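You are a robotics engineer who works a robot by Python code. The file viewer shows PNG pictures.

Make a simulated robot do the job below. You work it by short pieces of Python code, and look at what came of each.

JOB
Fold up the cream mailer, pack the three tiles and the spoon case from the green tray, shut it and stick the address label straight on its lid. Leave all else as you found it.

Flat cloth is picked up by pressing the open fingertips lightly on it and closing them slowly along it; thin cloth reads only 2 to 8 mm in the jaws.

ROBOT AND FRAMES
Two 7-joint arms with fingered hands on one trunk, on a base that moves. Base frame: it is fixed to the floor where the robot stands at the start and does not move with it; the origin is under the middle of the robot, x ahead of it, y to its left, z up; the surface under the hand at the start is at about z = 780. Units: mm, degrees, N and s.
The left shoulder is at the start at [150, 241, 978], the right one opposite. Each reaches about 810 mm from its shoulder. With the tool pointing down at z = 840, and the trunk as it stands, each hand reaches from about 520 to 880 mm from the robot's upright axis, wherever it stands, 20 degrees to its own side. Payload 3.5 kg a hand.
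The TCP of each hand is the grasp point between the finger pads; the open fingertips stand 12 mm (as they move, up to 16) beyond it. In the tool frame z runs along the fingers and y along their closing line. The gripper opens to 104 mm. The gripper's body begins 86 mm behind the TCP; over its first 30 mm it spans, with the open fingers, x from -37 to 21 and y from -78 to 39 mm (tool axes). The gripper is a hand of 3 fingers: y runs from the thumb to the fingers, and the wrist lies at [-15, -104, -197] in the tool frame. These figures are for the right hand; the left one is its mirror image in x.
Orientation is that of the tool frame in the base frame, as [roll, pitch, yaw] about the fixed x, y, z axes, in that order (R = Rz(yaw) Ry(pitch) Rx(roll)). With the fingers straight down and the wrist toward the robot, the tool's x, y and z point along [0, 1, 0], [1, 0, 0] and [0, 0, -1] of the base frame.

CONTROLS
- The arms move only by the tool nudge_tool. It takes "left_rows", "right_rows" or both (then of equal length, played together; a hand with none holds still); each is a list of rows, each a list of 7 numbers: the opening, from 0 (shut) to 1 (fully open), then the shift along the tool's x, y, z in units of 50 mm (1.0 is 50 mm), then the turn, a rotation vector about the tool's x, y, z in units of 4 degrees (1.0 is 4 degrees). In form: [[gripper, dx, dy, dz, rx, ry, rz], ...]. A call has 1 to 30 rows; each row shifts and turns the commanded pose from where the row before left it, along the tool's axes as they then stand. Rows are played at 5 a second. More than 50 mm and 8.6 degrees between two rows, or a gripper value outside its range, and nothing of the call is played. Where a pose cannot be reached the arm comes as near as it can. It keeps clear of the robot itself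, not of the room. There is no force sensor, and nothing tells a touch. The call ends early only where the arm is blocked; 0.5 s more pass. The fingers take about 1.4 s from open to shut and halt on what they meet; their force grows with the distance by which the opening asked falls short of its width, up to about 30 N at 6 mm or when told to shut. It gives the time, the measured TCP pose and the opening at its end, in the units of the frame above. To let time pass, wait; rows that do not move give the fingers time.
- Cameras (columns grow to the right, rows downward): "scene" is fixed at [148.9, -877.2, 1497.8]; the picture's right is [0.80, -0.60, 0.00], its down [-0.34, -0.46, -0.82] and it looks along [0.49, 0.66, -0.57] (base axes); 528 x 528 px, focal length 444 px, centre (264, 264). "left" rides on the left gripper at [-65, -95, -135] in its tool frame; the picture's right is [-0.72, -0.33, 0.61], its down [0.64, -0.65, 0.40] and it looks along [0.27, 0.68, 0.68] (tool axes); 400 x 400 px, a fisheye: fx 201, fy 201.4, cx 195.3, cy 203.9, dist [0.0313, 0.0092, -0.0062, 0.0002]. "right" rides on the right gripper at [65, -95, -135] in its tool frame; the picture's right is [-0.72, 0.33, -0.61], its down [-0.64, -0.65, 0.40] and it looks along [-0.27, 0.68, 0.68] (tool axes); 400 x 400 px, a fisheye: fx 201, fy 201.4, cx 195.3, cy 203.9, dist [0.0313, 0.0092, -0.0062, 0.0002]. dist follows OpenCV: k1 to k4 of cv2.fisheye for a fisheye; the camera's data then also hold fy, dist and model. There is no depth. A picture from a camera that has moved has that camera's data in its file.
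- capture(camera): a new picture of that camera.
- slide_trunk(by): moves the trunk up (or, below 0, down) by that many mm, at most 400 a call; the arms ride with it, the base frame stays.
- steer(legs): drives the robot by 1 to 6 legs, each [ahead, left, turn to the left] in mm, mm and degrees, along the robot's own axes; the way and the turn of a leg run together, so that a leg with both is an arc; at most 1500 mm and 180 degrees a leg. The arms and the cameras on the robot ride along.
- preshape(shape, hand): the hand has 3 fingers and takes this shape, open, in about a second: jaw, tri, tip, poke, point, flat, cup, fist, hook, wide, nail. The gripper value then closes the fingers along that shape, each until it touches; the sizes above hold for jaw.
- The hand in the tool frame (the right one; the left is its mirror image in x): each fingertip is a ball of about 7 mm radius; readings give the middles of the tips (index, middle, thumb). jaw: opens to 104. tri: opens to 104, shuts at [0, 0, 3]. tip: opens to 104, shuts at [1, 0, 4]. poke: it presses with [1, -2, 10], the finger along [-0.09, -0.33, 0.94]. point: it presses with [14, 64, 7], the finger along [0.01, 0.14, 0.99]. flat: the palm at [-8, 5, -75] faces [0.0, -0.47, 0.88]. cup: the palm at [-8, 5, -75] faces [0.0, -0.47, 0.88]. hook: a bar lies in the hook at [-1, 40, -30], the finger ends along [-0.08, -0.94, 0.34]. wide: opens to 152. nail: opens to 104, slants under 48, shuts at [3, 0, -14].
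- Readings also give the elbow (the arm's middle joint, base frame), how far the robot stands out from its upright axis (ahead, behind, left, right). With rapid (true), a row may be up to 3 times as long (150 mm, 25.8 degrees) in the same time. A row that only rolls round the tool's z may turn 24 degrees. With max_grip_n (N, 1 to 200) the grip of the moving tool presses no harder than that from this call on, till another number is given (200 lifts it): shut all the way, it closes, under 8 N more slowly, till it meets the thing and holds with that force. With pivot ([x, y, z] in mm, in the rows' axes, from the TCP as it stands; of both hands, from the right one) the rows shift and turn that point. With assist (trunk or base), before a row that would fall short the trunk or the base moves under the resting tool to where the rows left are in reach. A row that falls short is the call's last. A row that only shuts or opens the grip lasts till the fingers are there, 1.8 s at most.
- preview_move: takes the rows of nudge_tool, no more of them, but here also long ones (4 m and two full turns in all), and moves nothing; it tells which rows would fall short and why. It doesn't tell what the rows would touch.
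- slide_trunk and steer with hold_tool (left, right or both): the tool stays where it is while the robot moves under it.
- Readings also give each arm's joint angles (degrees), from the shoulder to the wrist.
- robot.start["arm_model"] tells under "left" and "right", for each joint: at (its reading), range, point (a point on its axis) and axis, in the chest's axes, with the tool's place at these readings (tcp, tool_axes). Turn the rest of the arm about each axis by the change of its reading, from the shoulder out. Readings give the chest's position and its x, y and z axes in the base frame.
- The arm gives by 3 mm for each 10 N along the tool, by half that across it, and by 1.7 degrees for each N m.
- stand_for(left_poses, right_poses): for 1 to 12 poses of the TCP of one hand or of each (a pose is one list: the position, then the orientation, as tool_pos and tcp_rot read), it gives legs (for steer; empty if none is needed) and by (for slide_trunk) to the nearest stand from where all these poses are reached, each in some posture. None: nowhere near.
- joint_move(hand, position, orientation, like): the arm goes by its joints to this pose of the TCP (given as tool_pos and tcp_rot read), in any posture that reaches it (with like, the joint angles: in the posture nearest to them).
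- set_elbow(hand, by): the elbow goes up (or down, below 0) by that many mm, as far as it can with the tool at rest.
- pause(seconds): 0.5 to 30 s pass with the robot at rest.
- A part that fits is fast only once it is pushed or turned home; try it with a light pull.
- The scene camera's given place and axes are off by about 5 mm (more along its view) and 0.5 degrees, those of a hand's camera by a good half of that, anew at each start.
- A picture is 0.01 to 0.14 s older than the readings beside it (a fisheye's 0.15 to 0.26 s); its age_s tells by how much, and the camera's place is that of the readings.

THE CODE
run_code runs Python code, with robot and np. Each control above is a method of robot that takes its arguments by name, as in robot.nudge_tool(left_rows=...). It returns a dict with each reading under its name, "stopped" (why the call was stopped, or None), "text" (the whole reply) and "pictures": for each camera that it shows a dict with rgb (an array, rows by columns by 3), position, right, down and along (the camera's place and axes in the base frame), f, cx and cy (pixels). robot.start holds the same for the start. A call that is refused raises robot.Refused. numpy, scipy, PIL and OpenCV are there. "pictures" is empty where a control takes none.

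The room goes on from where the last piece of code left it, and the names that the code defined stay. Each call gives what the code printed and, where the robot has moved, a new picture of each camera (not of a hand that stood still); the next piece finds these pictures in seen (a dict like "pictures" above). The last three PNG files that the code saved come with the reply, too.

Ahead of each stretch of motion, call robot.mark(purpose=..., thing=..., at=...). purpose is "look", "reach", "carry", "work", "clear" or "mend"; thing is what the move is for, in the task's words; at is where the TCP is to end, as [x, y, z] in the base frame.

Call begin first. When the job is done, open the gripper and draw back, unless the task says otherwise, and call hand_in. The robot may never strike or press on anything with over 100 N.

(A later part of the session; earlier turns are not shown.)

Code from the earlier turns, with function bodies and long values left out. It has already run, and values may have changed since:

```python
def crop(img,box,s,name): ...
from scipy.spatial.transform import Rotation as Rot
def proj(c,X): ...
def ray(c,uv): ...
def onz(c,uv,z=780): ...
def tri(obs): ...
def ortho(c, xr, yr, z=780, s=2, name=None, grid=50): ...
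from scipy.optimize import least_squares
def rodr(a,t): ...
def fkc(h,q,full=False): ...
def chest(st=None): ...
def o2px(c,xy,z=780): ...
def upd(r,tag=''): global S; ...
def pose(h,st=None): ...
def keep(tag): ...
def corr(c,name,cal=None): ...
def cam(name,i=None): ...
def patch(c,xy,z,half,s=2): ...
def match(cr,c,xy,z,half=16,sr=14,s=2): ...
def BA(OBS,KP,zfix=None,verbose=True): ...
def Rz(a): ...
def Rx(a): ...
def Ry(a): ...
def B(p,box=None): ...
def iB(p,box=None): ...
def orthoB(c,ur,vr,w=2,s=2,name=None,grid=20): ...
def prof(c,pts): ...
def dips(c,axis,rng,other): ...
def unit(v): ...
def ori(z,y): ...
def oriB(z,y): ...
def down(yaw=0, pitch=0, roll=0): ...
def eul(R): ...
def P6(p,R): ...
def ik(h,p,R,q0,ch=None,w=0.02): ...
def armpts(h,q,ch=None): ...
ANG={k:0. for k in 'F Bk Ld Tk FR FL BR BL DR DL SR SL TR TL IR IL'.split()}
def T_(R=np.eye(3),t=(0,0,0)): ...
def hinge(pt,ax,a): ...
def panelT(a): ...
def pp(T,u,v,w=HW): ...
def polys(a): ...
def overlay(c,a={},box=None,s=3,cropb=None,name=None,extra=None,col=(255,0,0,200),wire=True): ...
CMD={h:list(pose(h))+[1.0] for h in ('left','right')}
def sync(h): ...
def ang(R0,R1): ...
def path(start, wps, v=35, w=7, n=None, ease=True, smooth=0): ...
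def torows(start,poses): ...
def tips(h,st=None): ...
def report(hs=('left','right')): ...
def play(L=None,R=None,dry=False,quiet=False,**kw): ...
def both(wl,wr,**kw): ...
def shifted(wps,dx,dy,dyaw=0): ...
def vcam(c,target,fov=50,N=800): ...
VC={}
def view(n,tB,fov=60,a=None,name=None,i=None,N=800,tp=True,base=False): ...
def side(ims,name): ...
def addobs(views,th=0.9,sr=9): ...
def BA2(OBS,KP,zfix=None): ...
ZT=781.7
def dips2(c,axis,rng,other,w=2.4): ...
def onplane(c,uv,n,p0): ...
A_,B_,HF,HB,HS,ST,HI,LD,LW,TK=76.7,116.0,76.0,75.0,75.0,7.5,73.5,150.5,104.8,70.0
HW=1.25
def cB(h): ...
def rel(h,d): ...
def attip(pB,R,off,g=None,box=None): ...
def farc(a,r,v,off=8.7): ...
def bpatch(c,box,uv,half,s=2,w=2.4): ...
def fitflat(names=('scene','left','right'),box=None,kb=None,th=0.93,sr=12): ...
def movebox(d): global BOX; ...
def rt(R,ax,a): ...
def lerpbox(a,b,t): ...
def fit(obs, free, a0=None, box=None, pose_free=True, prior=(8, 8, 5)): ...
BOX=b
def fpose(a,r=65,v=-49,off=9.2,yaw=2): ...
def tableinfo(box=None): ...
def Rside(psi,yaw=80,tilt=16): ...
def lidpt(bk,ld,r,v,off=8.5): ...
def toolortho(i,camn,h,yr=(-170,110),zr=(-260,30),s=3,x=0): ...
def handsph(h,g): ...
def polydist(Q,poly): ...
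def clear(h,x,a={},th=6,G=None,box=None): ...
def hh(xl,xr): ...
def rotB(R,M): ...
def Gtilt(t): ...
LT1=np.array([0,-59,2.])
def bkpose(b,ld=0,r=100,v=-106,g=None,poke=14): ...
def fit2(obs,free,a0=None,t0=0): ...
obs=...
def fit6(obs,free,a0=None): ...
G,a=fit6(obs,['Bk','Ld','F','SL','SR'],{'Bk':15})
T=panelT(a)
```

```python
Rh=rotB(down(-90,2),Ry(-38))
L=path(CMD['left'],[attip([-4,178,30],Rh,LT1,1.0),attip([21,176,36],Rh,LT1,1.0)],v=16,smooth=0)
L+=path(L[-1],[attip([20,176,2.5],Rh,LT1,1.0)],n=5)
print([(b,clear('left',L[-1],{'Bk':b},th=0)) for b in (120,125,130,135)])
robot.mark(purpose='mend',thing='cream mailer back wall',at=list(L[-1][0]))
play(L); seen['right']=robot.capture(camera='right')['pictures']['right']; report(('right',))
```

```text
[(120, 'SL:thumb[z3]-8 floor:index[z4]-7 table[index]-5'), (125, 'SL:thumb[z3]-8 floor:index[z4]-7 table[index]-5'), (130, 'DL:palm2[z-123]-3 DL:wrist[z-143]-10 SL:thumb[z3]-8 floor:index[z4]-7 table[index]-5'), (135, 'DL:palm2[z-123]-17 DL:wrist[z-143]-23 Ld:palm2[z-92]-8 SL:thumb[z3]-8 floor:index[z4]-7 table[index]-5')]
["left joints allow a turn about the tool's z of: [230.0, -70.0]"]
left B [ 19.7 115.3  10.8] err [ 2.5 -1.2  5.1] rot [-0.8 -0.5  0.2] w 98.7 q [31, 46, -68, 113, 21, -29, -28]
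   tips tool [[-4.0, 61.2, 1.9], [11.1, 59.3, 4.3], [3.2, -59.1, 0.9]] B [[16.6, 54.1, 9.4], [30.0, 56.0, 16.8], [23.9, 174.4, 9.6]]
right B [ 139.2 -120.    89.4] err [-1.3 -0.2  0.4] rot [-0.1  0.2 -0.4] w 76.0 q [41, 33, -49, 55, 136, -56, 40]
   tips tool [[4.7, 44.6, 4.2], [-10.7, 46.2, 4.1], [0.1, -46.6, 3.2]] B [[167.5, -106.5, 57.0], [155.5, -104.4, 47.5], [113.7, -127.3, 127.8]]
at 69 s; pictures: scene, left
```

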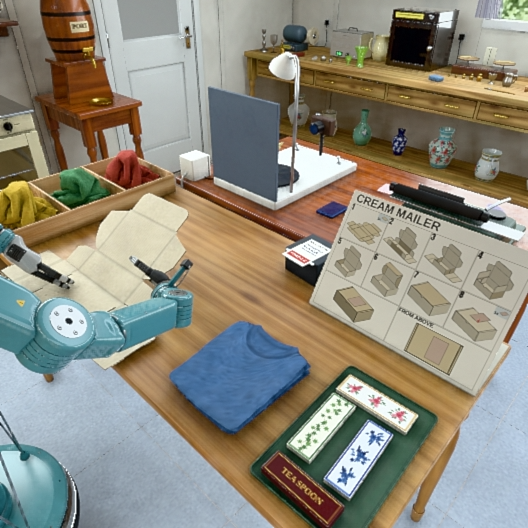

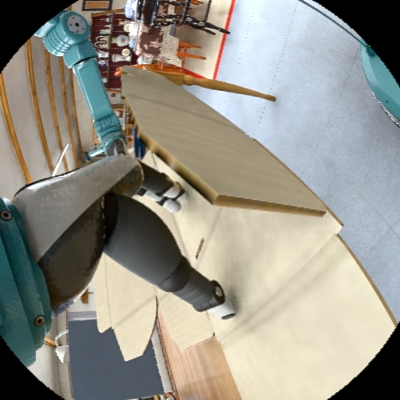

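```python
keep('bk36b')
side([view('right',[100,-80,40],110,{'Bk':36}),view('scene',[100,-40,60],30,{'Bk':36})],'a.png')
```

```text
at 69 s; pictures: a.png
```

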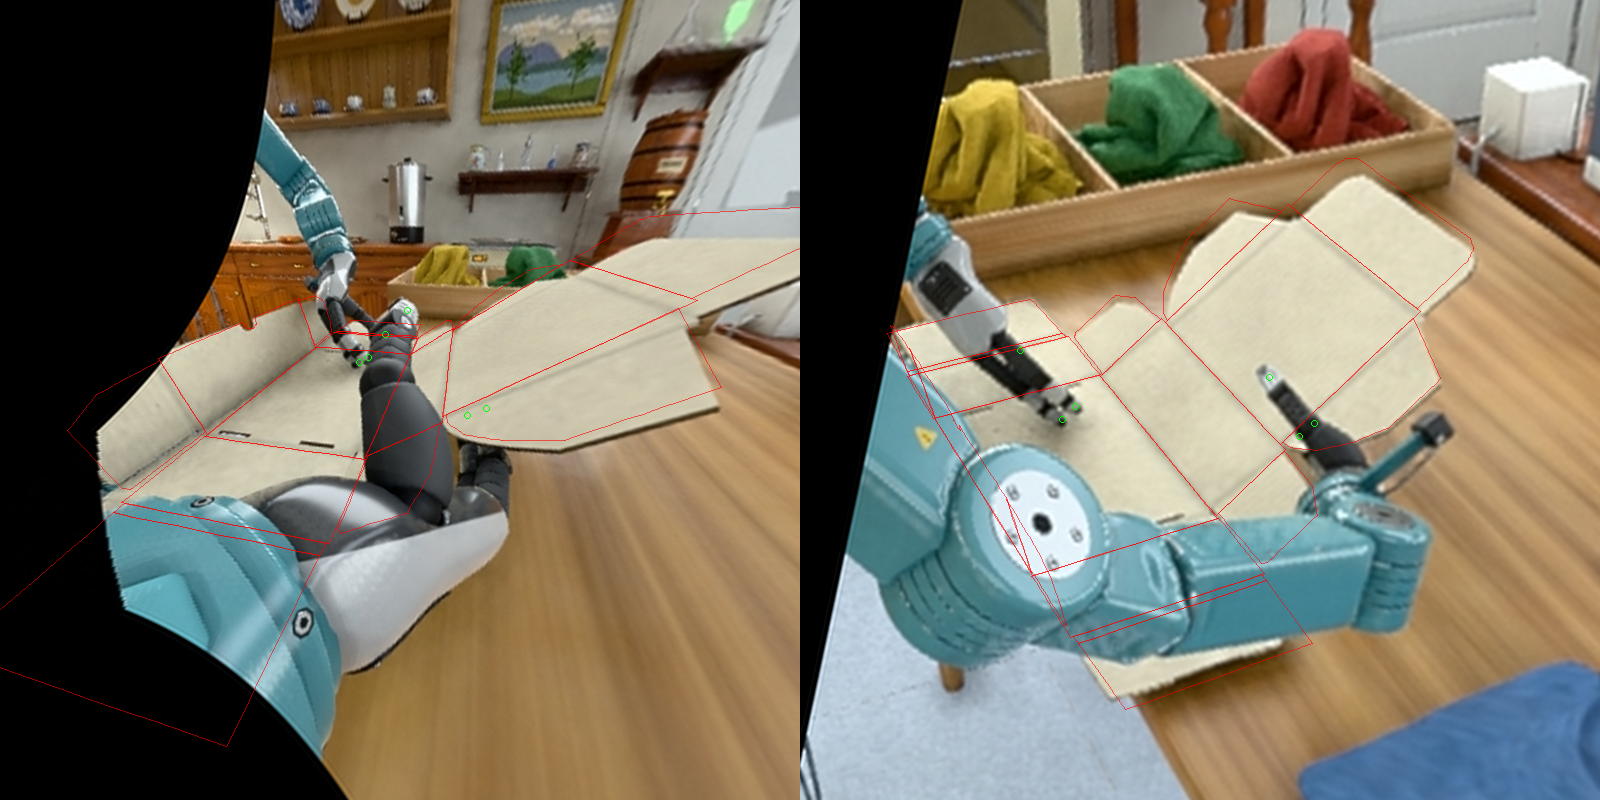

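```python
R=[bkpose(b) for b in (40,48,58,69,80,91,102,112,120,126)]
robot.mark(purpose='work',thing='cream mailer back wall',at=list(R[-1][0]))
play(None,R); seen['left']=robot.capture(camera='left')['pictures']['left']; report(('left',))
```

```text
["right joints allow a turn about the tool's z of: [170.0, -80.0]"]
right B [  -3.  -117.5   95. ] err [-0.4 -0.5 -0.2] rot [ 0.1 -0.3 -0.2] w 52.9 q [9, 43, -29, 90, 135, -45, -18]
   tips tool [[5.4, 34.3, 4.4], [-10.1, 34.6, 4.5], [0.0, -33.8, 3.0]] B [[29.3, -104.5, 97.8], [29.3, -106.7, 82.4], [-36.6, -122.4, 96.5]]
left B [ 19.1 114.9  11.7] err [ 2.  -1.8  6. ] rot [-0.1 -0.6 -0.2] w 93.2 q [31, 46, -69, 113, 21, -29, -28]
   tips tool [[-5.2, 58.4, 3.3], [11.1, 59.3, 4.3], [0.8, -58.0, 0.9]] B [[15.6, 56.4, 7.7], [28.9, 55.4, 17.1], [21.8, 172.8, 9.7]]
at 72 s; pictures: scene, right, left
```

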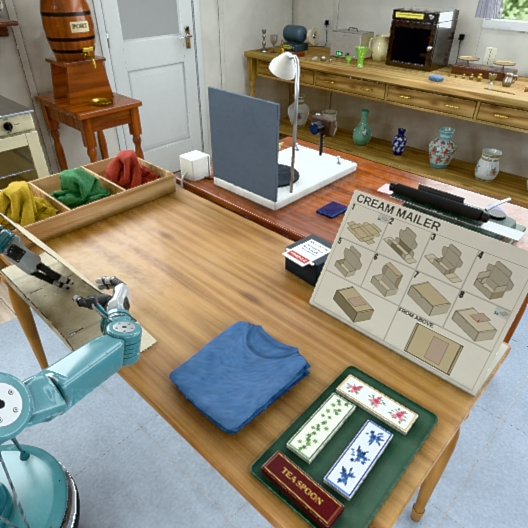

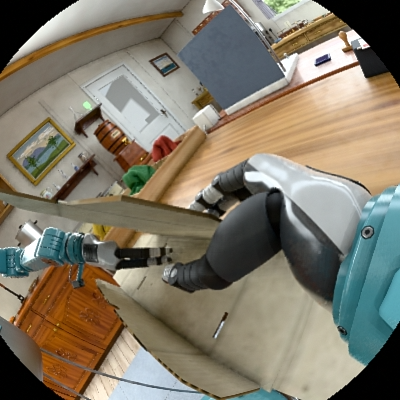

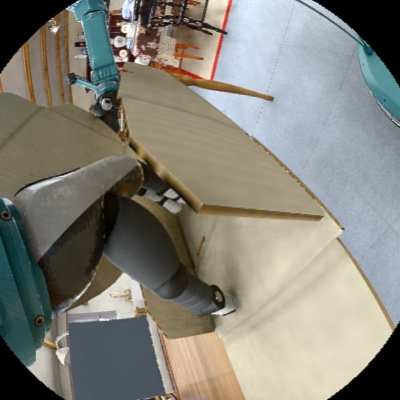

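```python
keep('bk126')
side([view('right',[20,-80,60],110,{'Bk':126}),view('scene',[0,-20,100],30,{'Bk':126})],'a.png'); view('left',[20,120,50],110,{'Bk':126},'b.png')
```

```text
at 72 s; pictures: a.png, b.png
```

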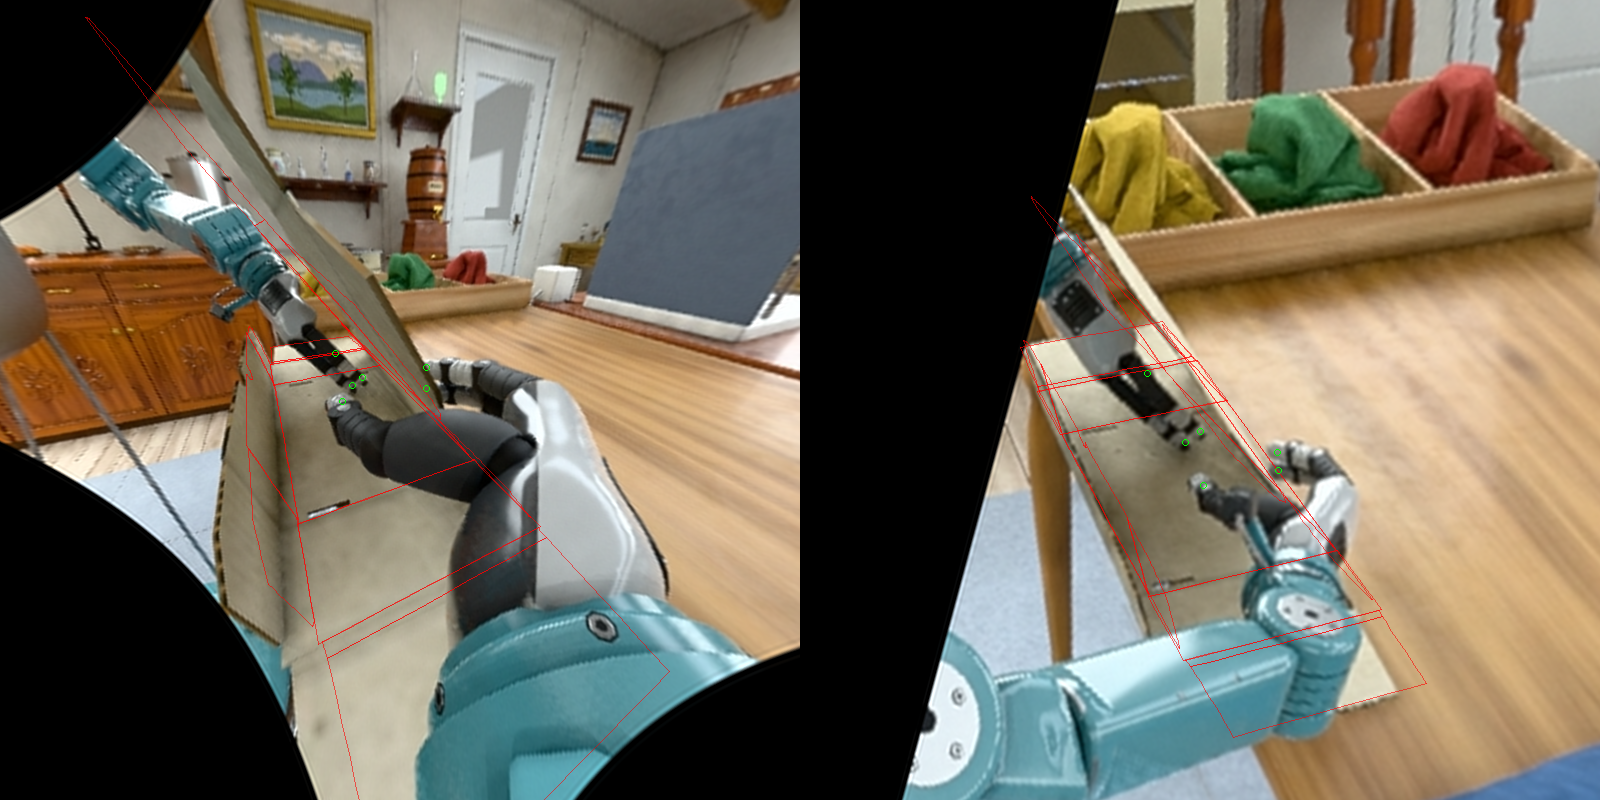

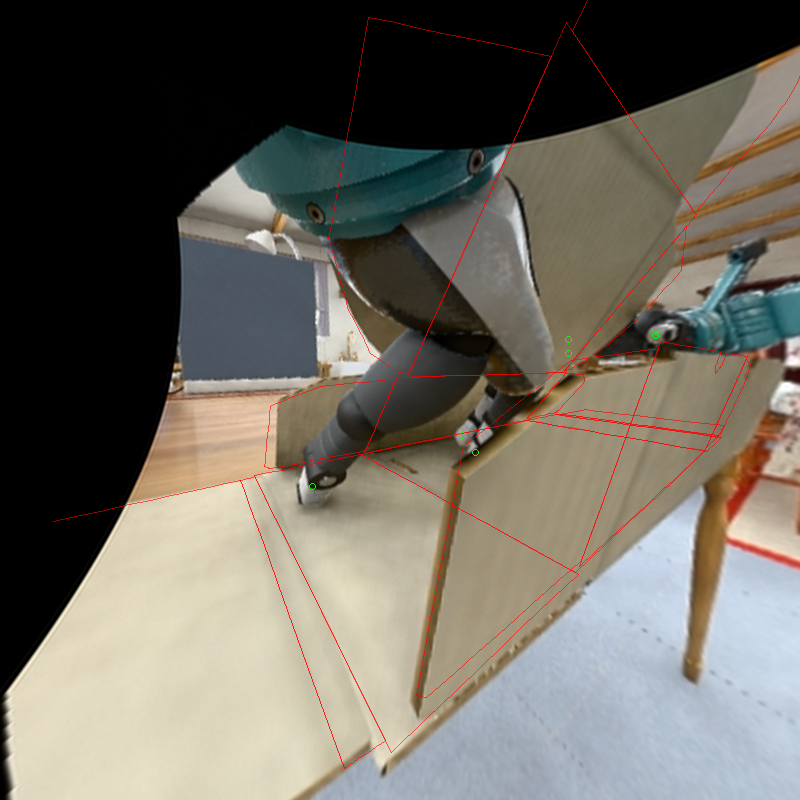

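```python
obs=[('scene',(537,713),'IR',(30,-273,2.5),(-30,-273,2.5)),('scene',(595,701),'IR',(72,-273,2.5)),('right',(280,645),'FR',(-82,-186,1.2)),('right',(219,601),'FR',(-136,-186,1.2)),('right',(284,666),'SR',(-78,-191.5,2.5)),
('left',(383,767),'SL',(-78,191.5,2.5)),('left',(417,711),'FL',(-82,186,1.2)),('left',(458,473),'FL',(-136,186,1.2)),('left',(279,398),'BL',(136,186,1.2)),('left',(276,466),'BL',(82,186,1.2)),
('right',(374,277),'DR',(220,-172,1.2)),('right',(288,193),'DR',(274,-172,1.2)),('scene',(300,222),'DL',(200,-172,1.2),(274,-172,1.2))][:-1]
b,a=fit(obs,['Bk','Ld','F'],{'Bk':118})
BOX=b; ANG.update(F=a['F'],Bk=a['Bk'],Ld=a['Ld']); tableinfo(); report()
side([view('right',[20,-80,60],110,{}),view('scene',[0,-20,100],30,{})],'a.png')
```

```text
shift [-10.3  -2.7  -2.7] {'Bk': 120.8, 'Ld': 5.3, 'F': 80.0} res [ 0.7  2.2  2.3  0.9  4.2  2.2  0.5  4.7  0.6  0.5 54.4 28.6]
centre inside 33.4 twist -0.0 overhang R/L 44.7 44.5
left B [ 23.9 118.8  11.7] err [ 2.  -1.8  6. ] rot [-0.1 -0.6 -0.2] w 93.2 q [31, 46, -69, 113, 21, -29, -28]
   tips tool [[-5.2, 58.4, 3.3], [11.1, 59.3, 4.3], [0.8, -58.0, 0.9]] B [[23.1, 60.2, 7.7], [36.5, 59.9, 17.1], [23.9, 176.8, 9.7]]
right B [  12.7 -114.3   95. ] err [-0.4 -0.5 -0.2] rot [ 0.1 -0.3 -0.2] w 52.9 q [9, 43, -29, 90, 135, -45, -18]
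   tips tool [[5.4, 34.3, 4.4], [-10.1, 34.6, 4.5], [0.0, -33.8, 3.0]] B [[44.4, -99.8, 97.8], [44.4, -102.0, 82.4], [-20.6, -120.8, 96.5]]
at 72 s; pictures: a.png
```

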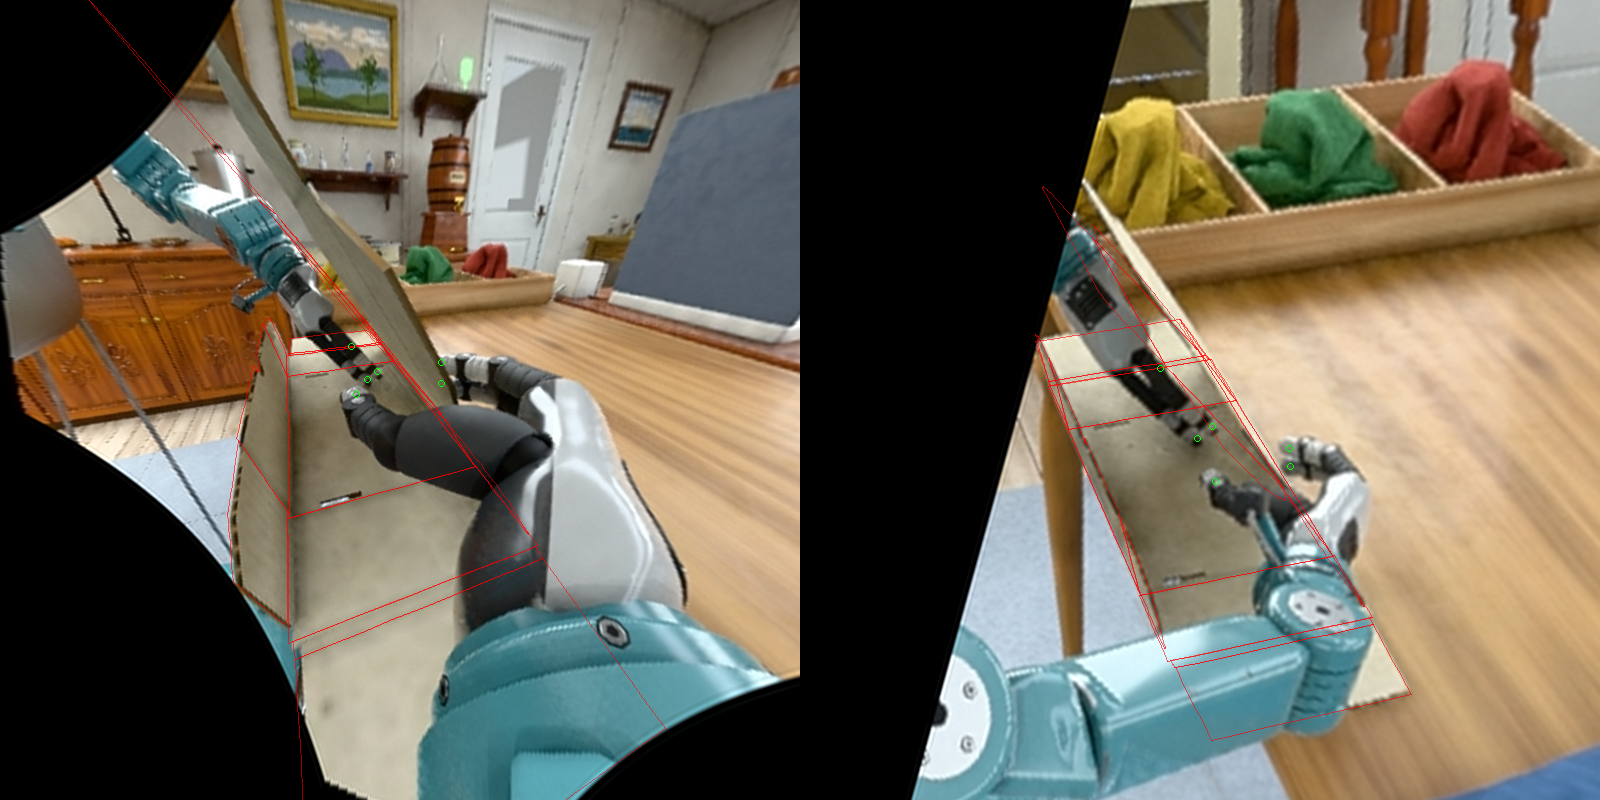

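```python
ANG.update(Bk=117,Ld=0)
pv=(tips('left')[0]+tips('left')[2])/2; axv=unit(tips('left')[2]-tips('left')[0]); axv[2]=0; axv=unit(axv)
def rollL(d,dz=0):
    M=rodr(axv,np.radians(-d)); return [pv+M@(CMD['left'][0]-pv+[0,0,6])+[0,0,-6-dz],M@CMD['left'][1],1.0]
for d in (0,6,10,14):
    x=rollL(d); x[0]=x[0]+[0,0,6]; print(d,[(b_,clear('left',x,{'Bk':b_},th=4)) for b_ in (130,136,140)])
for b_ in (117,125,132,138): x=bkpose(b_,v=-102); print(b_,iB(x[0]).round(0),clear('right',x,{'Bk':b_}))
```

```text
0 [(130, 'DL:palm2[z-123]-9 DL:wrist[z-143]-15 Ld:palm2[z-89]-4 SL:thumb[z3]-2 floor:index[z4]-3 table[index]1'), (136, 'Bk:middle[z-33]2 DL:palm1[z-123]-0 DL:palm2[z-92]-13 DL:wrist[z-143]-24 Ld:middle[z-83]-6 Ld:palm2[z-86]-13 SL:thumb[z3]-2 floor:index[z4]-3 table[index]1'), (140, 'Bk:middle[z-33]-3 DL:palm1[z-123]-12 DL:palm2[z-92]-4 DL:thumb[z-90]-1 DL:wrist[z-143]-17 Ld:middle[z-69]-10 Ld:palm1[z-92]-2 Ld:palm2[z-86]-4 SL:thumb[z3]-2 floor:index[z4]-3 table[index]1')]
6 [(130, 'DL:wrist[z-143]-1 SL:thumb[z3]-2 floor:index[z4]-3 table[index]1'), (136, 'DL:palm2[z-123]-13 DL:wrist[z-143]-18 Ld:middle[z-83]2 Ld:palm2[z-89]-9 SL:thumb[z3]-2 floor:index[z4]-3 table[index]1'), (140, 'Bk:middle[z-27]1 DL:palm1[z-123]1 DL:palm2[z-123]-14 DL:wrist[z-143]-24 Ld:middle[z-83]-7 Ld:palm2[z-89]-13 SL:thumb[z3]-2 floor:index[z4]-3 table[index]1')]
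10 [(130, 'SL:thumb[z3]-3 floor:index[z4]-3 table[index]1'), (136, 'DL:palm2[z-123]-4 DL:wrist[z-143]-10 Ld:palm2[z-89]-2 SL:thumb[z3]-3 floor:index[z4]-3 table[index]1'), (140, 'Bk:middle[z-27]3 DL:palm2[z-123]-16 DL:wrist[z-143]-20 Ld:middle[z-83]-1 Ld:palm2[z-89]-12 SL:thumb[z3]-3 floor:index[z4]-3 table[index]1')]
14 [(130, 'FL:palm1[z-120]-3 SL:thumb[z3]-3 floor:index[z4]-3 table[index]0'), (136, 'DL:wrist[z-143]-0 FL:palm1[z-120]-3 SL:thumb[z3]-3 floor:index[z4]-3 table[index]0'), (140, 'DL:palm2[z-123]-7 DL:wrist[z-143]-12 FL:palm1[z-120]-3 Ld:palm2[z-89]-5 SL:thumb[z3]-3 floor:index[z4]-3 table[index]0')]
117 [  10. -113.  104.] DR:middle[z4]0 Ld:middle[z4]0
125 [  -1. -113.   96.] DR:middle[z4]0 Ld:middle[z4]0
132 [ -10. -113.   88.] DR:middle[z4]0 DR:thumb[z-65]3 Ld:middle[z4]0
138 [ -18. -113.   81.] DR:middle[z4]0 DR:thumb[z-58]-1 Ld:middle[z4]0
at 72 s; pictures: none, as the robot has not moved
```

```python
L=[rollL(d,1.0*d/12) for d in (3,8,12,12,12)]
R=[bkpose(b_,v=-102) for b_ in (118,123,129,134,137)]
robot.mark(purpose='work',thing='cream mailer back wall',at=list(R[-1][0]))
play(L,R)
```

```text
["left joints allow a turn about the tool's z of: [210.0, -60.0]", "right joints allow a turn about the tool's z of: [200.0, -90.0]"]
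left B [ 22.8 117.2  11.5] err [ 1.8 -3.5  7.1] rot [-0.8 -1.  -0.2] w 90.0 q [17, 43, -59, 113, 0, -22, -27]
   tips tool [[-4.6, 52.2, 4.1], [11.1, 59.3, 4.3], [1.1, -57.6, 1.1]] B [[23.9, 64.7, 8.0], [34.0, 58.4, 20.4], [23.5, 174.7, 8.7]]
right B [ -17.1 -113.4   84.4] err [-0.7 -0.6  2.1] rot [ 0.4 -0.3 -0.3] w 48.8 q [0, 43, -25, 95, 136, -42, -27]
   tips tool [[5.6, 30.3, 4.1], [-10.1, 32.8, 4.0], [-0.7, -32.3, 4.1]] B [[10.9, -101.1, 90.0], [14.4, -103.3, 74.6], [-49.3, -117.5, 82.1]]
at 74 s; pictures: scene, right, left
```

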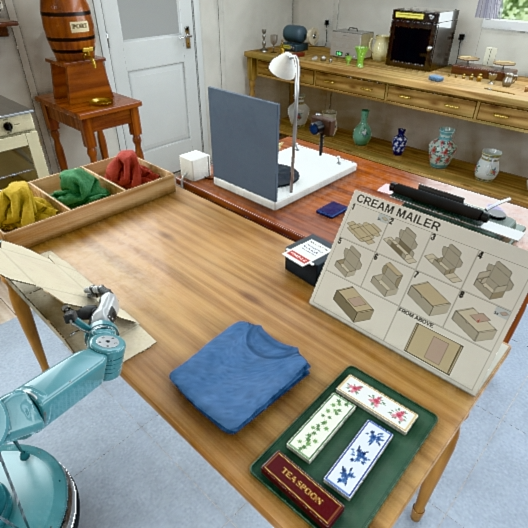

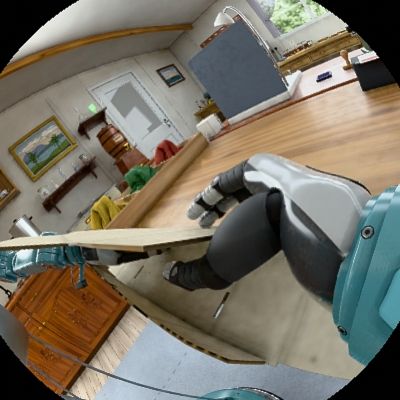

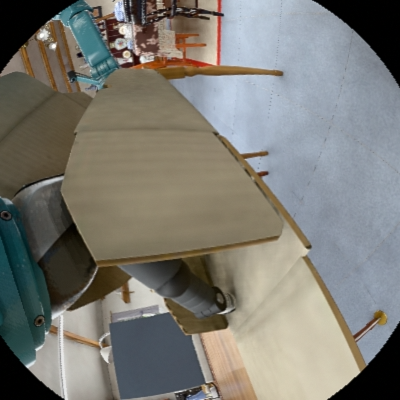

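```python
keep('bk137')
side([view('right',[0,-80,50],110,{'Bk':135}),view('scene',[0,-20,80],26,{'Bk':135})],'a.png'); view('left',[20,120,50],110,{'Bk':135},'b.png')
```

```text
at 74 s; pictures: a.png, b.png
```

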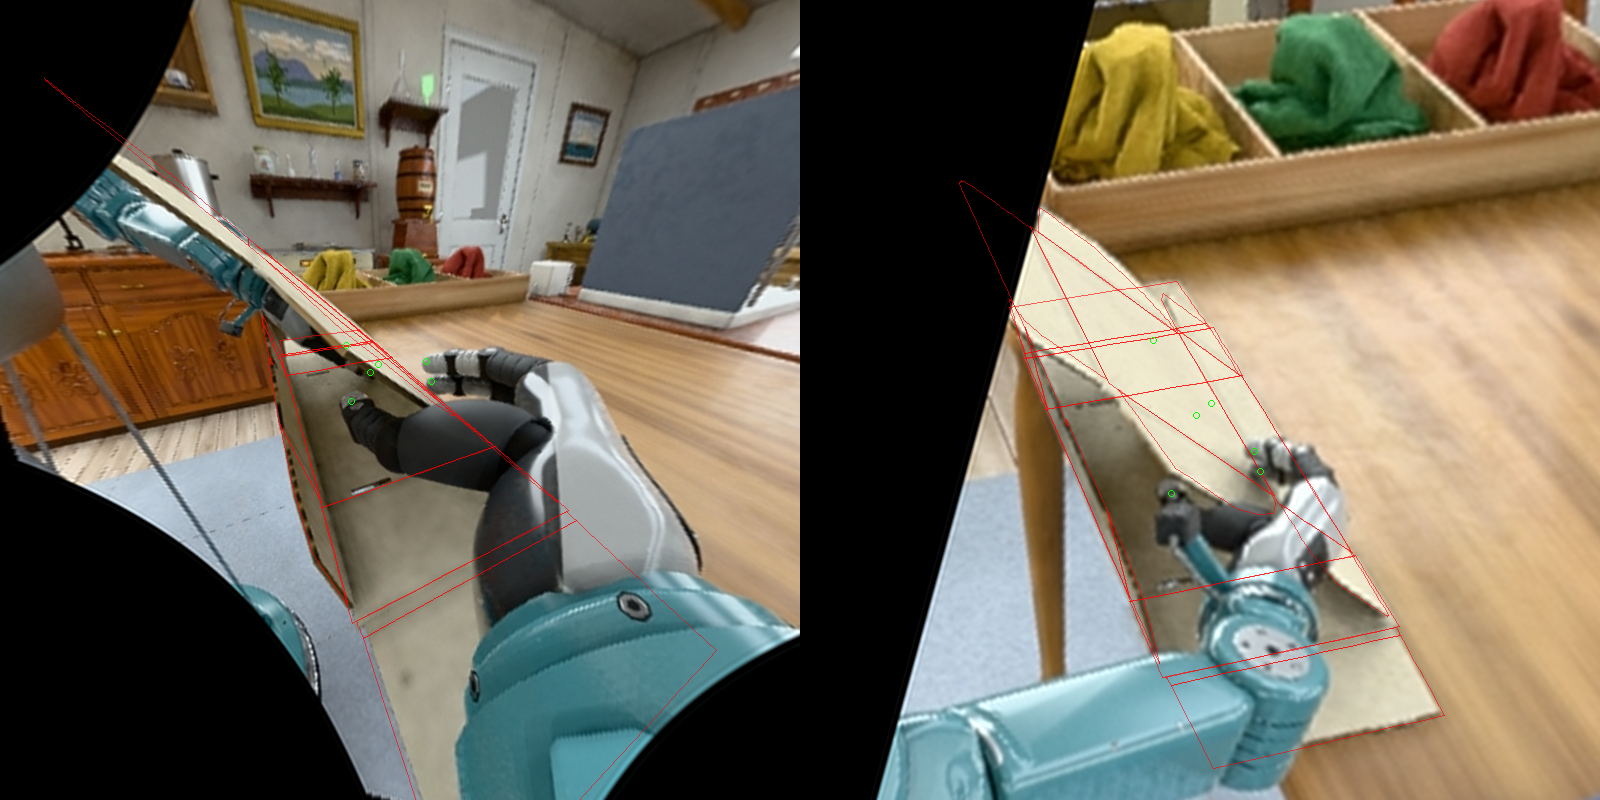

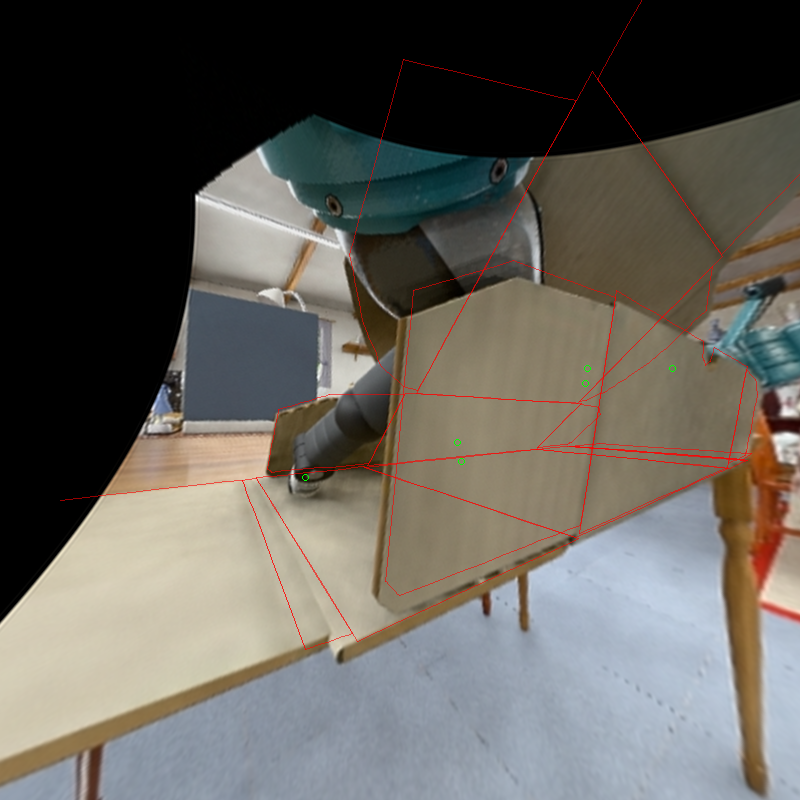

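```python
R=[bkpose(b_,v=-102,g=np.interp(b_,[76,137],[0.7,0.47])) for b_ in (133,124,113,102,91,82,77)]
robot.mark(purpose='clear',thing='cream mailer back wall',at=list(R[-1][0]))
play(None,R); seen['left']=robot.capture(camera='left')['pictures']['left']
```

```text
["right joints allow a turn about the tool's z of: [120.0, -80.0]"]
right B [  72.1 -116.1  118.8] err [-1.9 -1.5  0.5] rot [ 0. -0.  0.] w 71.1 q [24, 46, -42, 86, 137, -41, 15]
   tips tool [[6.6, 42.8, 4.1], [-11.2, 43.3, 3.0], [-0.2, -43.6, 3.2]] B [[111.1, -102.5, 105.1], [103.5, -104.2, 89.0], [33.9, -122.4, 139.0]]
at 77 s; pictures: scene, right
```

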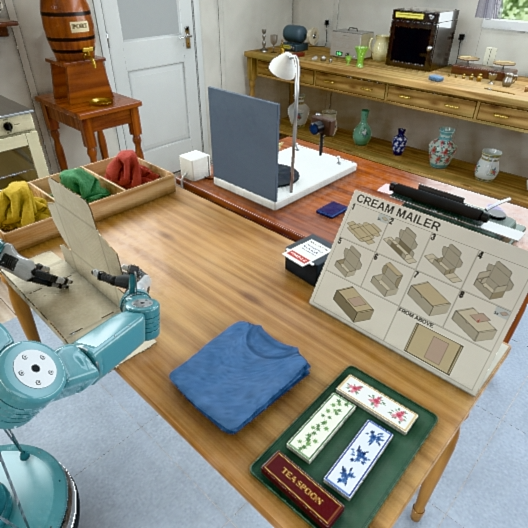

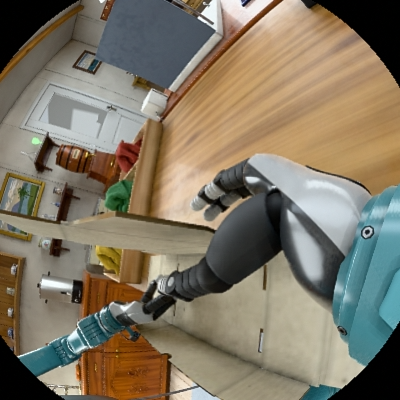

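```python
keep('bk rel')
side([view('right',[50,-80,70],110,{'Bk':90}),view('scene',[20,-20,110],28,{'Bk':90})],'a.png')
```

```text
at 77 s; pictures: a.png
```

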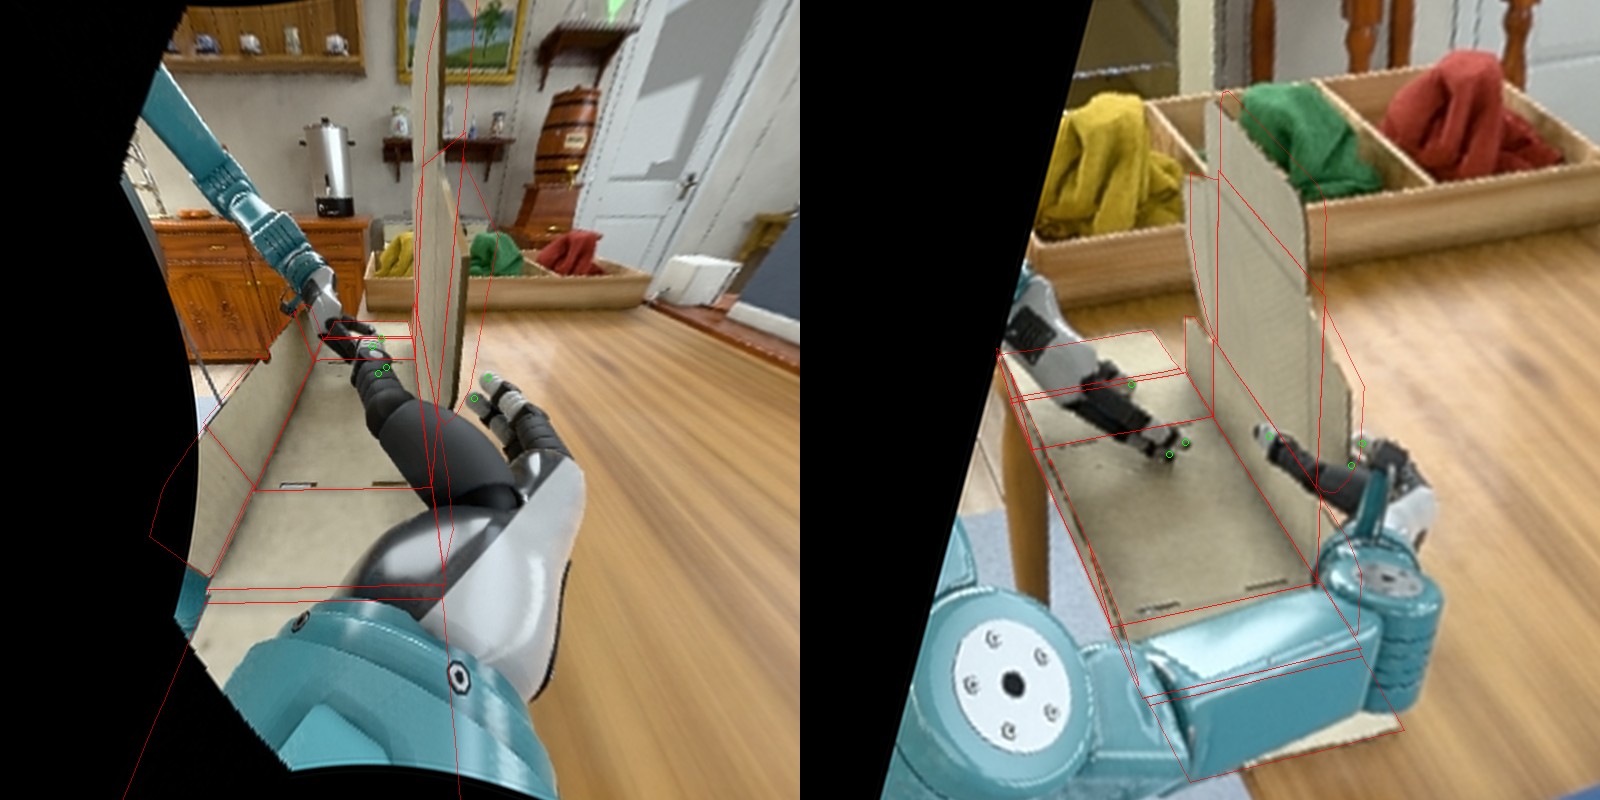

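```python
def snap(names=('left','right','scene')):
    for n in names: seen[n]=robot.capture(camera=n)['pictures'][n]
obs=[('right',(465,256),'DR',(274,-172,1.2)),('right',(458,372),'DR',(220,-172,1.2)),('scene',(548,394),'DR',(274,-172,1.2)),('scene',(384,173),'DL',(274,172,1.2)),('scene',(385,317),'BL',(136,186,1.2)),
('right',(372,484),'floor',(25,-109.5,2.5)),('right',(281,485),'floor',(-57,-109.5,2.5)),('right',(317,485),'floor',(-25,-109.5,2.5)),('scene',(446,590),'floor',(25,-109.5,2.5)),('scene',(486,581),'floor',(57,-109.5,2.5))]
b,a=fit(obs,['Bk'],{'Bk':92,'Ld':0})
upd(robot.pause(seconds=8)); snap(); keep('bk wait')
side([view('right',[50,-80,70],110,{'Bk':93}),view('scene',[20,-20,110],28,{'Bk':93})],'a.png')
```

```text
shift [ 1.6 -2.6 -0.2] {'Bk': 93.0} res [5.4 9.2 1.2 0.9 0.2 1.1 1.2 1.1 1.  1.5]
at 88 s; pictures: scene, a.png
```

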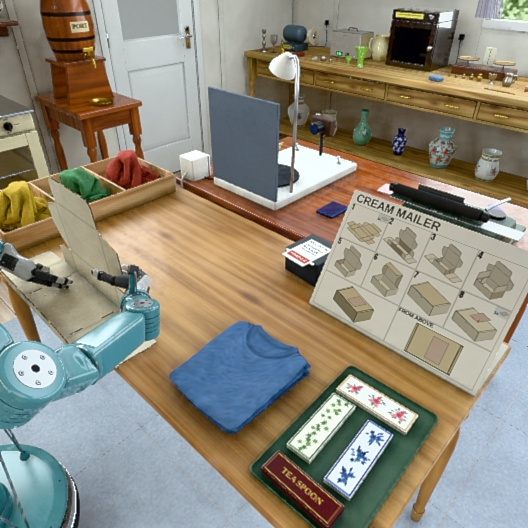

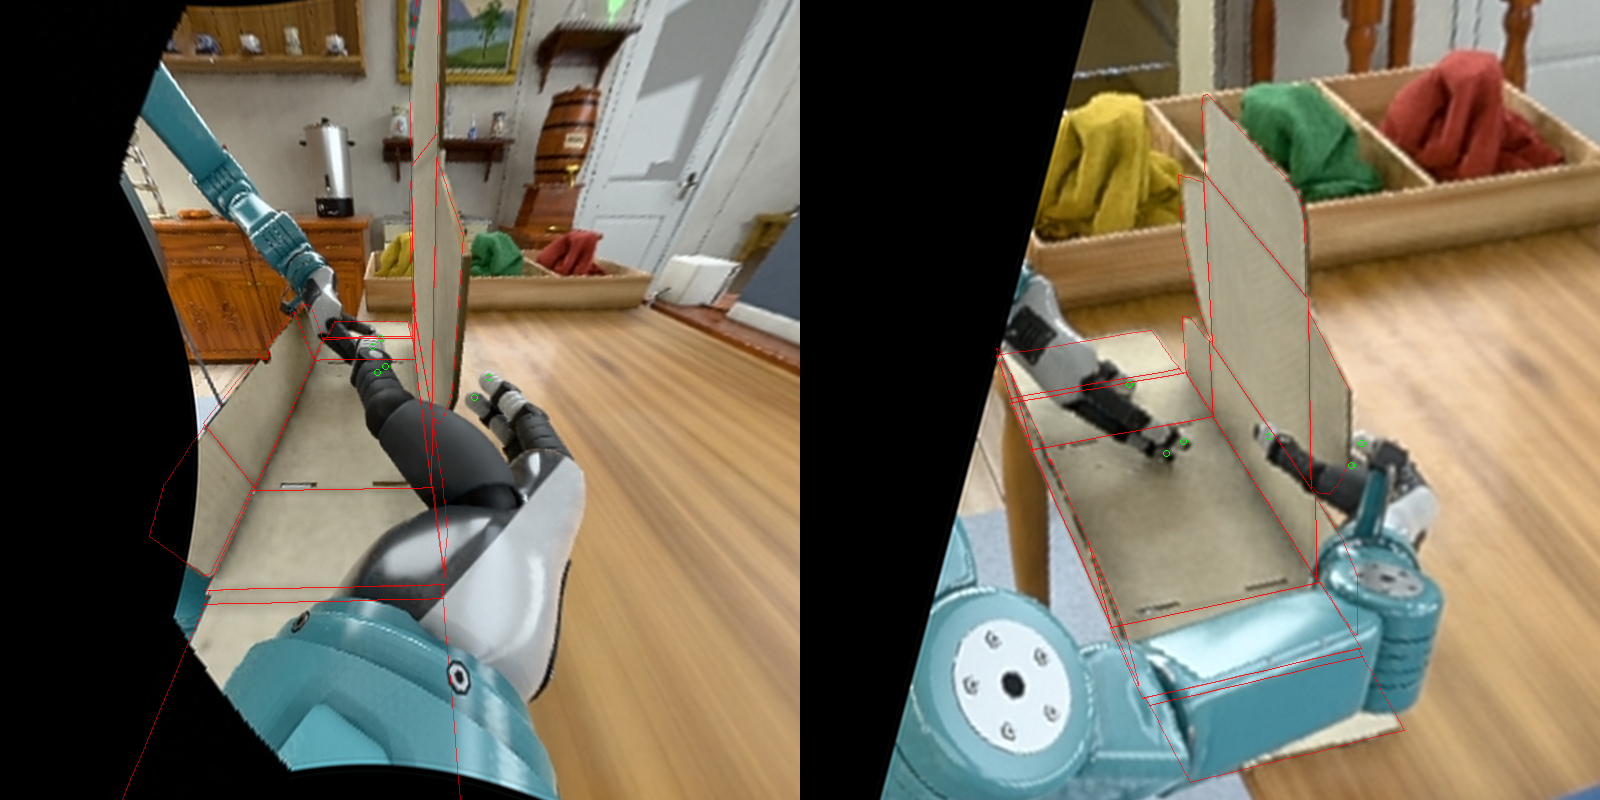

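```python
movebox([1.0,-1.5,-0.1]); ANG.update(Bk=93,Ld=0,F=80); tableinfo()
def sidepose(h,pitch,yawoff=0,lean=0):
    s=-1 if h=='right' else 1
    return rotB(down(-s*90+(-s)*yawoff,pitch),Ry(-lean))
def ftips(h,g):
    t=7+52*g; tp=np.array([[6,t,3.5],[-11,t,4.]]); 
    if h=='left': tp[:,0]*=-1
    return tp
def pushpose(h,panel,uv,a,Rr,g,gap=0):
    # fingertips touching the outer face of a panel at blank point uv
    T=panelT(a)[panel]; n=T[:3,2]; tp=ftips(h,g); d=iB(tp@Rr.T+BOX['o'])@n; i=d.argmax()
    wt=np.exp((d-d.max())/3); wt/=wt.sum(); ref=wt@tp; m=d.max()-wt@d
    return list(attip(pp(T,uv[0],uv[1],HW-8.3-m-gap),Rr,ref,g))
def earpose(h,ear,e,wall,r=58,ht=28,gap=0,g=0.55):
    s=-1 if h=='right' else 1; sg=1 if ear[0]=='B' else -1
    a={ear:e,('Bk' if sg>0 else 'F'):wall}
    return pushpose(h,ear,(sg*(A_+ht),s*(113.6+r)),a,sidepose(h,np.interp(e,[0,60],[10,20])),g,gap)
for e in (0,20,45,70,90,110,125,138):
    x=earpose('right','BR',e,91); print(e,iB(x[0]).round(0),clear('right',x,{'BR':e,'Bk':91},th=5))
for e in (0,20,45,70,90,110,125,138):
    x=earpose('right','FR',e,88); print(e,iB(x[0]).round(0),clear('right',x,{'FR':e,'F':88,'BR':92,'Bk':90},th=5))
RH=sidepose('left',0,0,8); xl=list(attip([14,154,9],RH,LT1,1.0)); print(clear('left',xl),hh(xl,earpose('right','BR',138,91)))
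```

```text
{'o': array([272.4728522 ,  98.36439779, 781.7       ]), 'yaw': np.float64(9.76995354142019)}
centre inside 34.4 twist -0.1 overhang R/L 44.0 43.2
0 [  91. -207.   27.] BR:index[z-36]-3
20 [  70. -206.   24.] BR:index[z-30]-3 IR:thumb[z3]3
45 [  47. -196.   21.] BR:index[z-12]-2 IR:thumb[z3]-2 table[thumb]1
70 [  29. -177.   20.] BR:index[z-12]-1 BR:middle[z-14]1 IR:thumb[z3]-5 TR:thumb[z3]2 table[thumb]-2
90 [  15. -157.   20.] BR:index[z-12]-1 BR:middle[z-14]-5 IR:thumb[z-4]0 SR:thumb[z3]-5 TR:thumb[z3]-4 table[thumb]-2
110 [  10. -137.   20.] BR:index[z-12]4 BR:middle[z-28]-5 SR:thumb[z3]-5 table[thumb]-2
125 [  13. -122.   20.] BR:middle[z-28]-5 SR:thumb[z3]-5 table[thumb]-2
138 [  20. -111.   20.] BR:middle[z-28]-5 SR:thumb[z3]-5 table[thumb]-1
0 [ -97. -207.   27.] FR:middle[z-35]-4
20 [ -77. -207.   25.] FR:middle[z-35]-7 IR:thumb[z3]5
45 [ -53. -196.   24.] FR:middle[z-28]-6 IR:thumb[z3]-0
70 [ -35. -177.   23.] FR:index[z-12]4 FR:middle[z-28]-5 IR:thumb[z3]-2 TR:thumb[z3]4 table[thumb]1
90 [ -22. -157.   23.] FR:index[z-12]-1 FR:middle[z-14]-5 IR:thumb[z-4]3 SR:thumb[z3]-2 TR:thumb[z3]-2 table[thumb]1
110 [ -16. -137.   22.] FR:index[z-12]-1 FR:middle[z-14]1 SR:thumb[z3]-3 table[thumb]1
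125 [ -20. -122.   22.] FR:index[z-12]-1 SR:thumb[z3]-3 table[thumb]1
138 [ -27. -111.   22.] FR:index[z-12]-1 SR:thumb[z3]-3 table[thumb]0
SL:thumb[z3]-2 floor:index[z4]-3 floor:middle[z4]-1 table[index]1 middle-middle 88
at 88 s; pictures: none, as the robot has not moved
```

```python
def earpose(h,ear,e,wall,r=58,ht=30,gap=0,g=1.0):
    s=-1 if h=='right' else 1; sg=1 if ear[0]=='B' else -1
    a={ear:e,('Bk' if sg>0 else 'F'):wall}
    return pushpose(h,ear,(sg*(A_+ht),s*(113.6+r)),a,sidepose(h,np.interp(e,[0,60],[3,8]),0,np.interp(e,[0,90,140],[-sg*7,0,sg*3])),g,gap)
for e in (0,20,45,70,90,110,125,138):
    x=earpose('right','BR',e,91); print(e,iB(x[0]).round(0),clear('right',x,{'BR':e,'Bk':91},th=3))
for e in (0,20,45,70,90,110,125,138):
    x=earpose('right','FR',e,88); print(e,iB(x[0]).round(0),clear('right',x,{'FR':e,'F':88,'BR':92,'Bk':90},th=3))
x0=earpose('right','BR',0,93,gap=10)
R=path(CMD['right'],[(rel('right',[0,-50,0]),None,0.8),(rel('right',[10,-105,0]),rotB(CMD['right'][1],Rx(-15)@Rz(8)),0.85),(x0[0]+Rz(BOX['yaw'])@[8,-18,25],sidepose('right',8,-10,-7),1.0),x0],v=30,w=7.5,smooth=1)
print([clear('right',x,th=4) for x in R])
L=path(CMD['left'],[(rel('left',[0,0,22]),),attip([16,156,28],RH,LT1,1.0)],v=25,w=7.5,smooth=1); L+=path(L[-1],[attip([14,154,4.5],RH,LT1,1.0)],n=3)
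print([clear('left',x,th=3) for x in L])
r=play(L,R+[earpose('right','BR',e,91) for e in (45,90,138)],dry=True)
```

```text
0 [  90. -231.   31.] BR:index[z4]0
20 [  70. -230.   29.] BR:index[z4]0
45 [  47. -220.   27.] BR:index[z4]0
70 [  28. -201.   26.] BR:index[z4]0
90 [  16. -181.   26.] BR:index[z4]0 BR:middle[z-14]-2
110 [  10. -161.   26.] BR:middle[z-14]-2
125 [  13. -146.   26.] BR:middle[z-14]-2
138 [  21. -135.   26.] BR:middle[z-14]-1
0 [ -97. -231.   31.] FR:middle[z4]0
20 [ -77. -230.   30.] FR:middle[z-14]-1
45 [ -53. -220.   29.] FR:middle[z-14]-2
70 [ -35. -201.   28.] FR:middle[z-14]-2
90 [ -22. -181.   29.] FR:index[z4]0 FR:middle[z-14]-2
110 [ -16. -161.   28.] FR:index[z4]0
125 [ -20. -146.   28.] FR:index[z4]0
138 [ -27. -135.   28.] FR:index[z4]0
['', '', '', '', '', '', '', '', '', '', '', '', '', '', '', '', '', '', '', '', '', '']
['SL:thumb[z3]2 floor:index[z4]1', '', '', '', '', '', '', '', '', 'SL:thumb[z3]1 floor:index[z4]1 floor:middle[z4]2', 'SL:thumb[z3]-6 floor:index[z4]-7 floor:middle[z4]-5 table[index]-4']
preview 25 rows: every row is in reach
left fingertips at the last pose, as now bent (base frame): [[274.0, 144.0, 782.0], [292.0, 138.0, 785.0], [262.0, 251.0, 787.0]]
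right fingertips at the last pose, as now bent (base frame): [[302.0, 10.0, 809.0], [318.0, 13.0, 811.0], [323.0, -74.0, 798.0]]
at 90 s; pictures: scene
```

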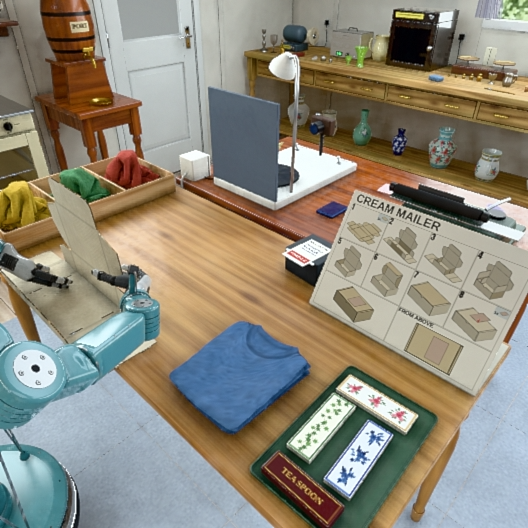

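```python
robot.mark(purpose='reach',thing='cream mailer back right ear',at=list(R[-1][0]))
play(L,R)
R=[earpose('right','BR',e,92) for e in (0,6,16,30,46,62,78,94,108,120,130,136)]
robot.mark(purpose='work',thing='cream mailer back right ear',at=list(R[-1][0]))
play(None,R); snap(('left',)); report(('left',))
```

```text
["left joints allow a turn about the tool's z of: [180.0, -130.0]", "right joints allow a turn about the tool's z of: [250.0, -50.0]"]
left B [15.8 95.  11.2] err [2.  0.4 4.7] rot [-0.7 -0.6  0. ] w 95.1 q [52, 38, -78, 100, 70, -45, -41]
   tips tool [[-6.7, 58.0, 4.2], [11.0, 60.0, 4.0], [-0.7, -57.9, 1.3]] B [[9.8, 37.0, 6.9], [27.3, 35.0, 9.7], [15.3, 152.9, 9.0]]
right B [  98.6 -230.4   32.4] err [-0.9  0.1  0.5] rot [ 0.2  0.  -0.2] w 99.1 q [50, 41, -51, 64, 100, -77, -79]
   tips tool [[6.2, 57.6, 2.7], [-10.5, 59.4, 4.0], [-0.1, -59.9, 1.3]] B [[92.6, -172.8, 33.7], [109.1, -170.9, 30.4], [97.9, -290.2, 27.8]]
["right joints allow a turn about the tool's z of: [150.0, -160.0]"]
right B [  19.3 -137.1   23.8] err [ 0.6 -0.3 -1. ] rot [-0.1 -0.1 -0.2] w 99.6 q [34, 49, -52, 99, 90, -54, -65]
   tips tool [[5.3, 59.0, 3.7], [-11.1, 61.1, 3.6], [-0.1, -59.9, 1.3]] B [[14.0, -78.2, 28.0], [30.4, -76.2, 29.2], [19.7, -196.3, 14.3]]
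left B [15.1 94.2 10.1] err [ 1.5 -0.5  3.6] rot [-0.6 -0.6 -0.2] w 93.9 q [52, 38, -78, 100, 70, -45, -41]
   tips tool [[-6.7, 58.0, 4.2], [10.8, 59.7, 3.4], [-0.7, -55.6, 0.8]] B [[9.0, 36.2, 5.7], [26.1, 34.5, 9.1], [14.7, 149.8, 8.5]]
at 98 s; pictures: scene, right, left
```

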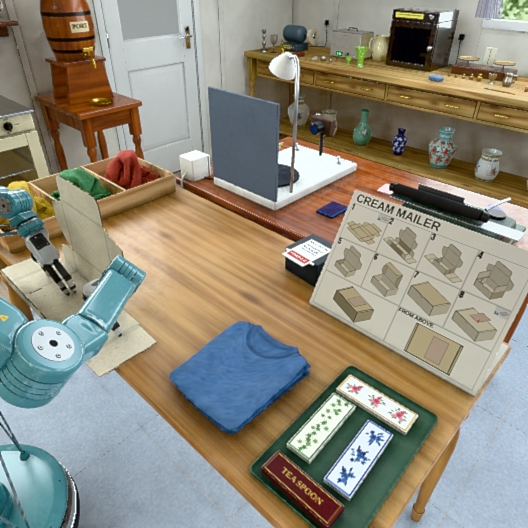

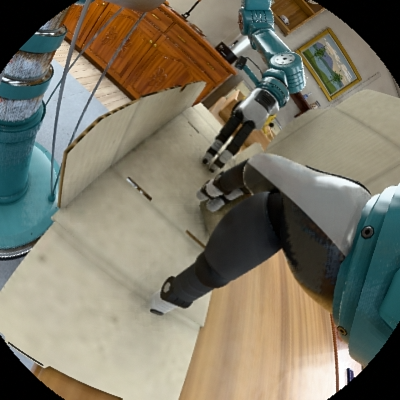

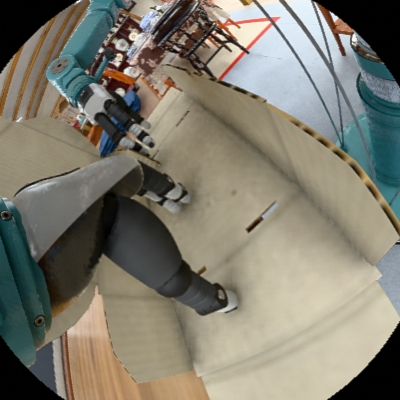

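```python
keep('BR136'); a={'BR':136,'Bk':91}
side([view('right',[30,-100,40],90,a),view('left',[10,-80,40],50,a)],'a.png'); view('scene',[20,-20,110],28,a,'b.png')
```

```text
at 98 s; pictures: a.png, b.png
```

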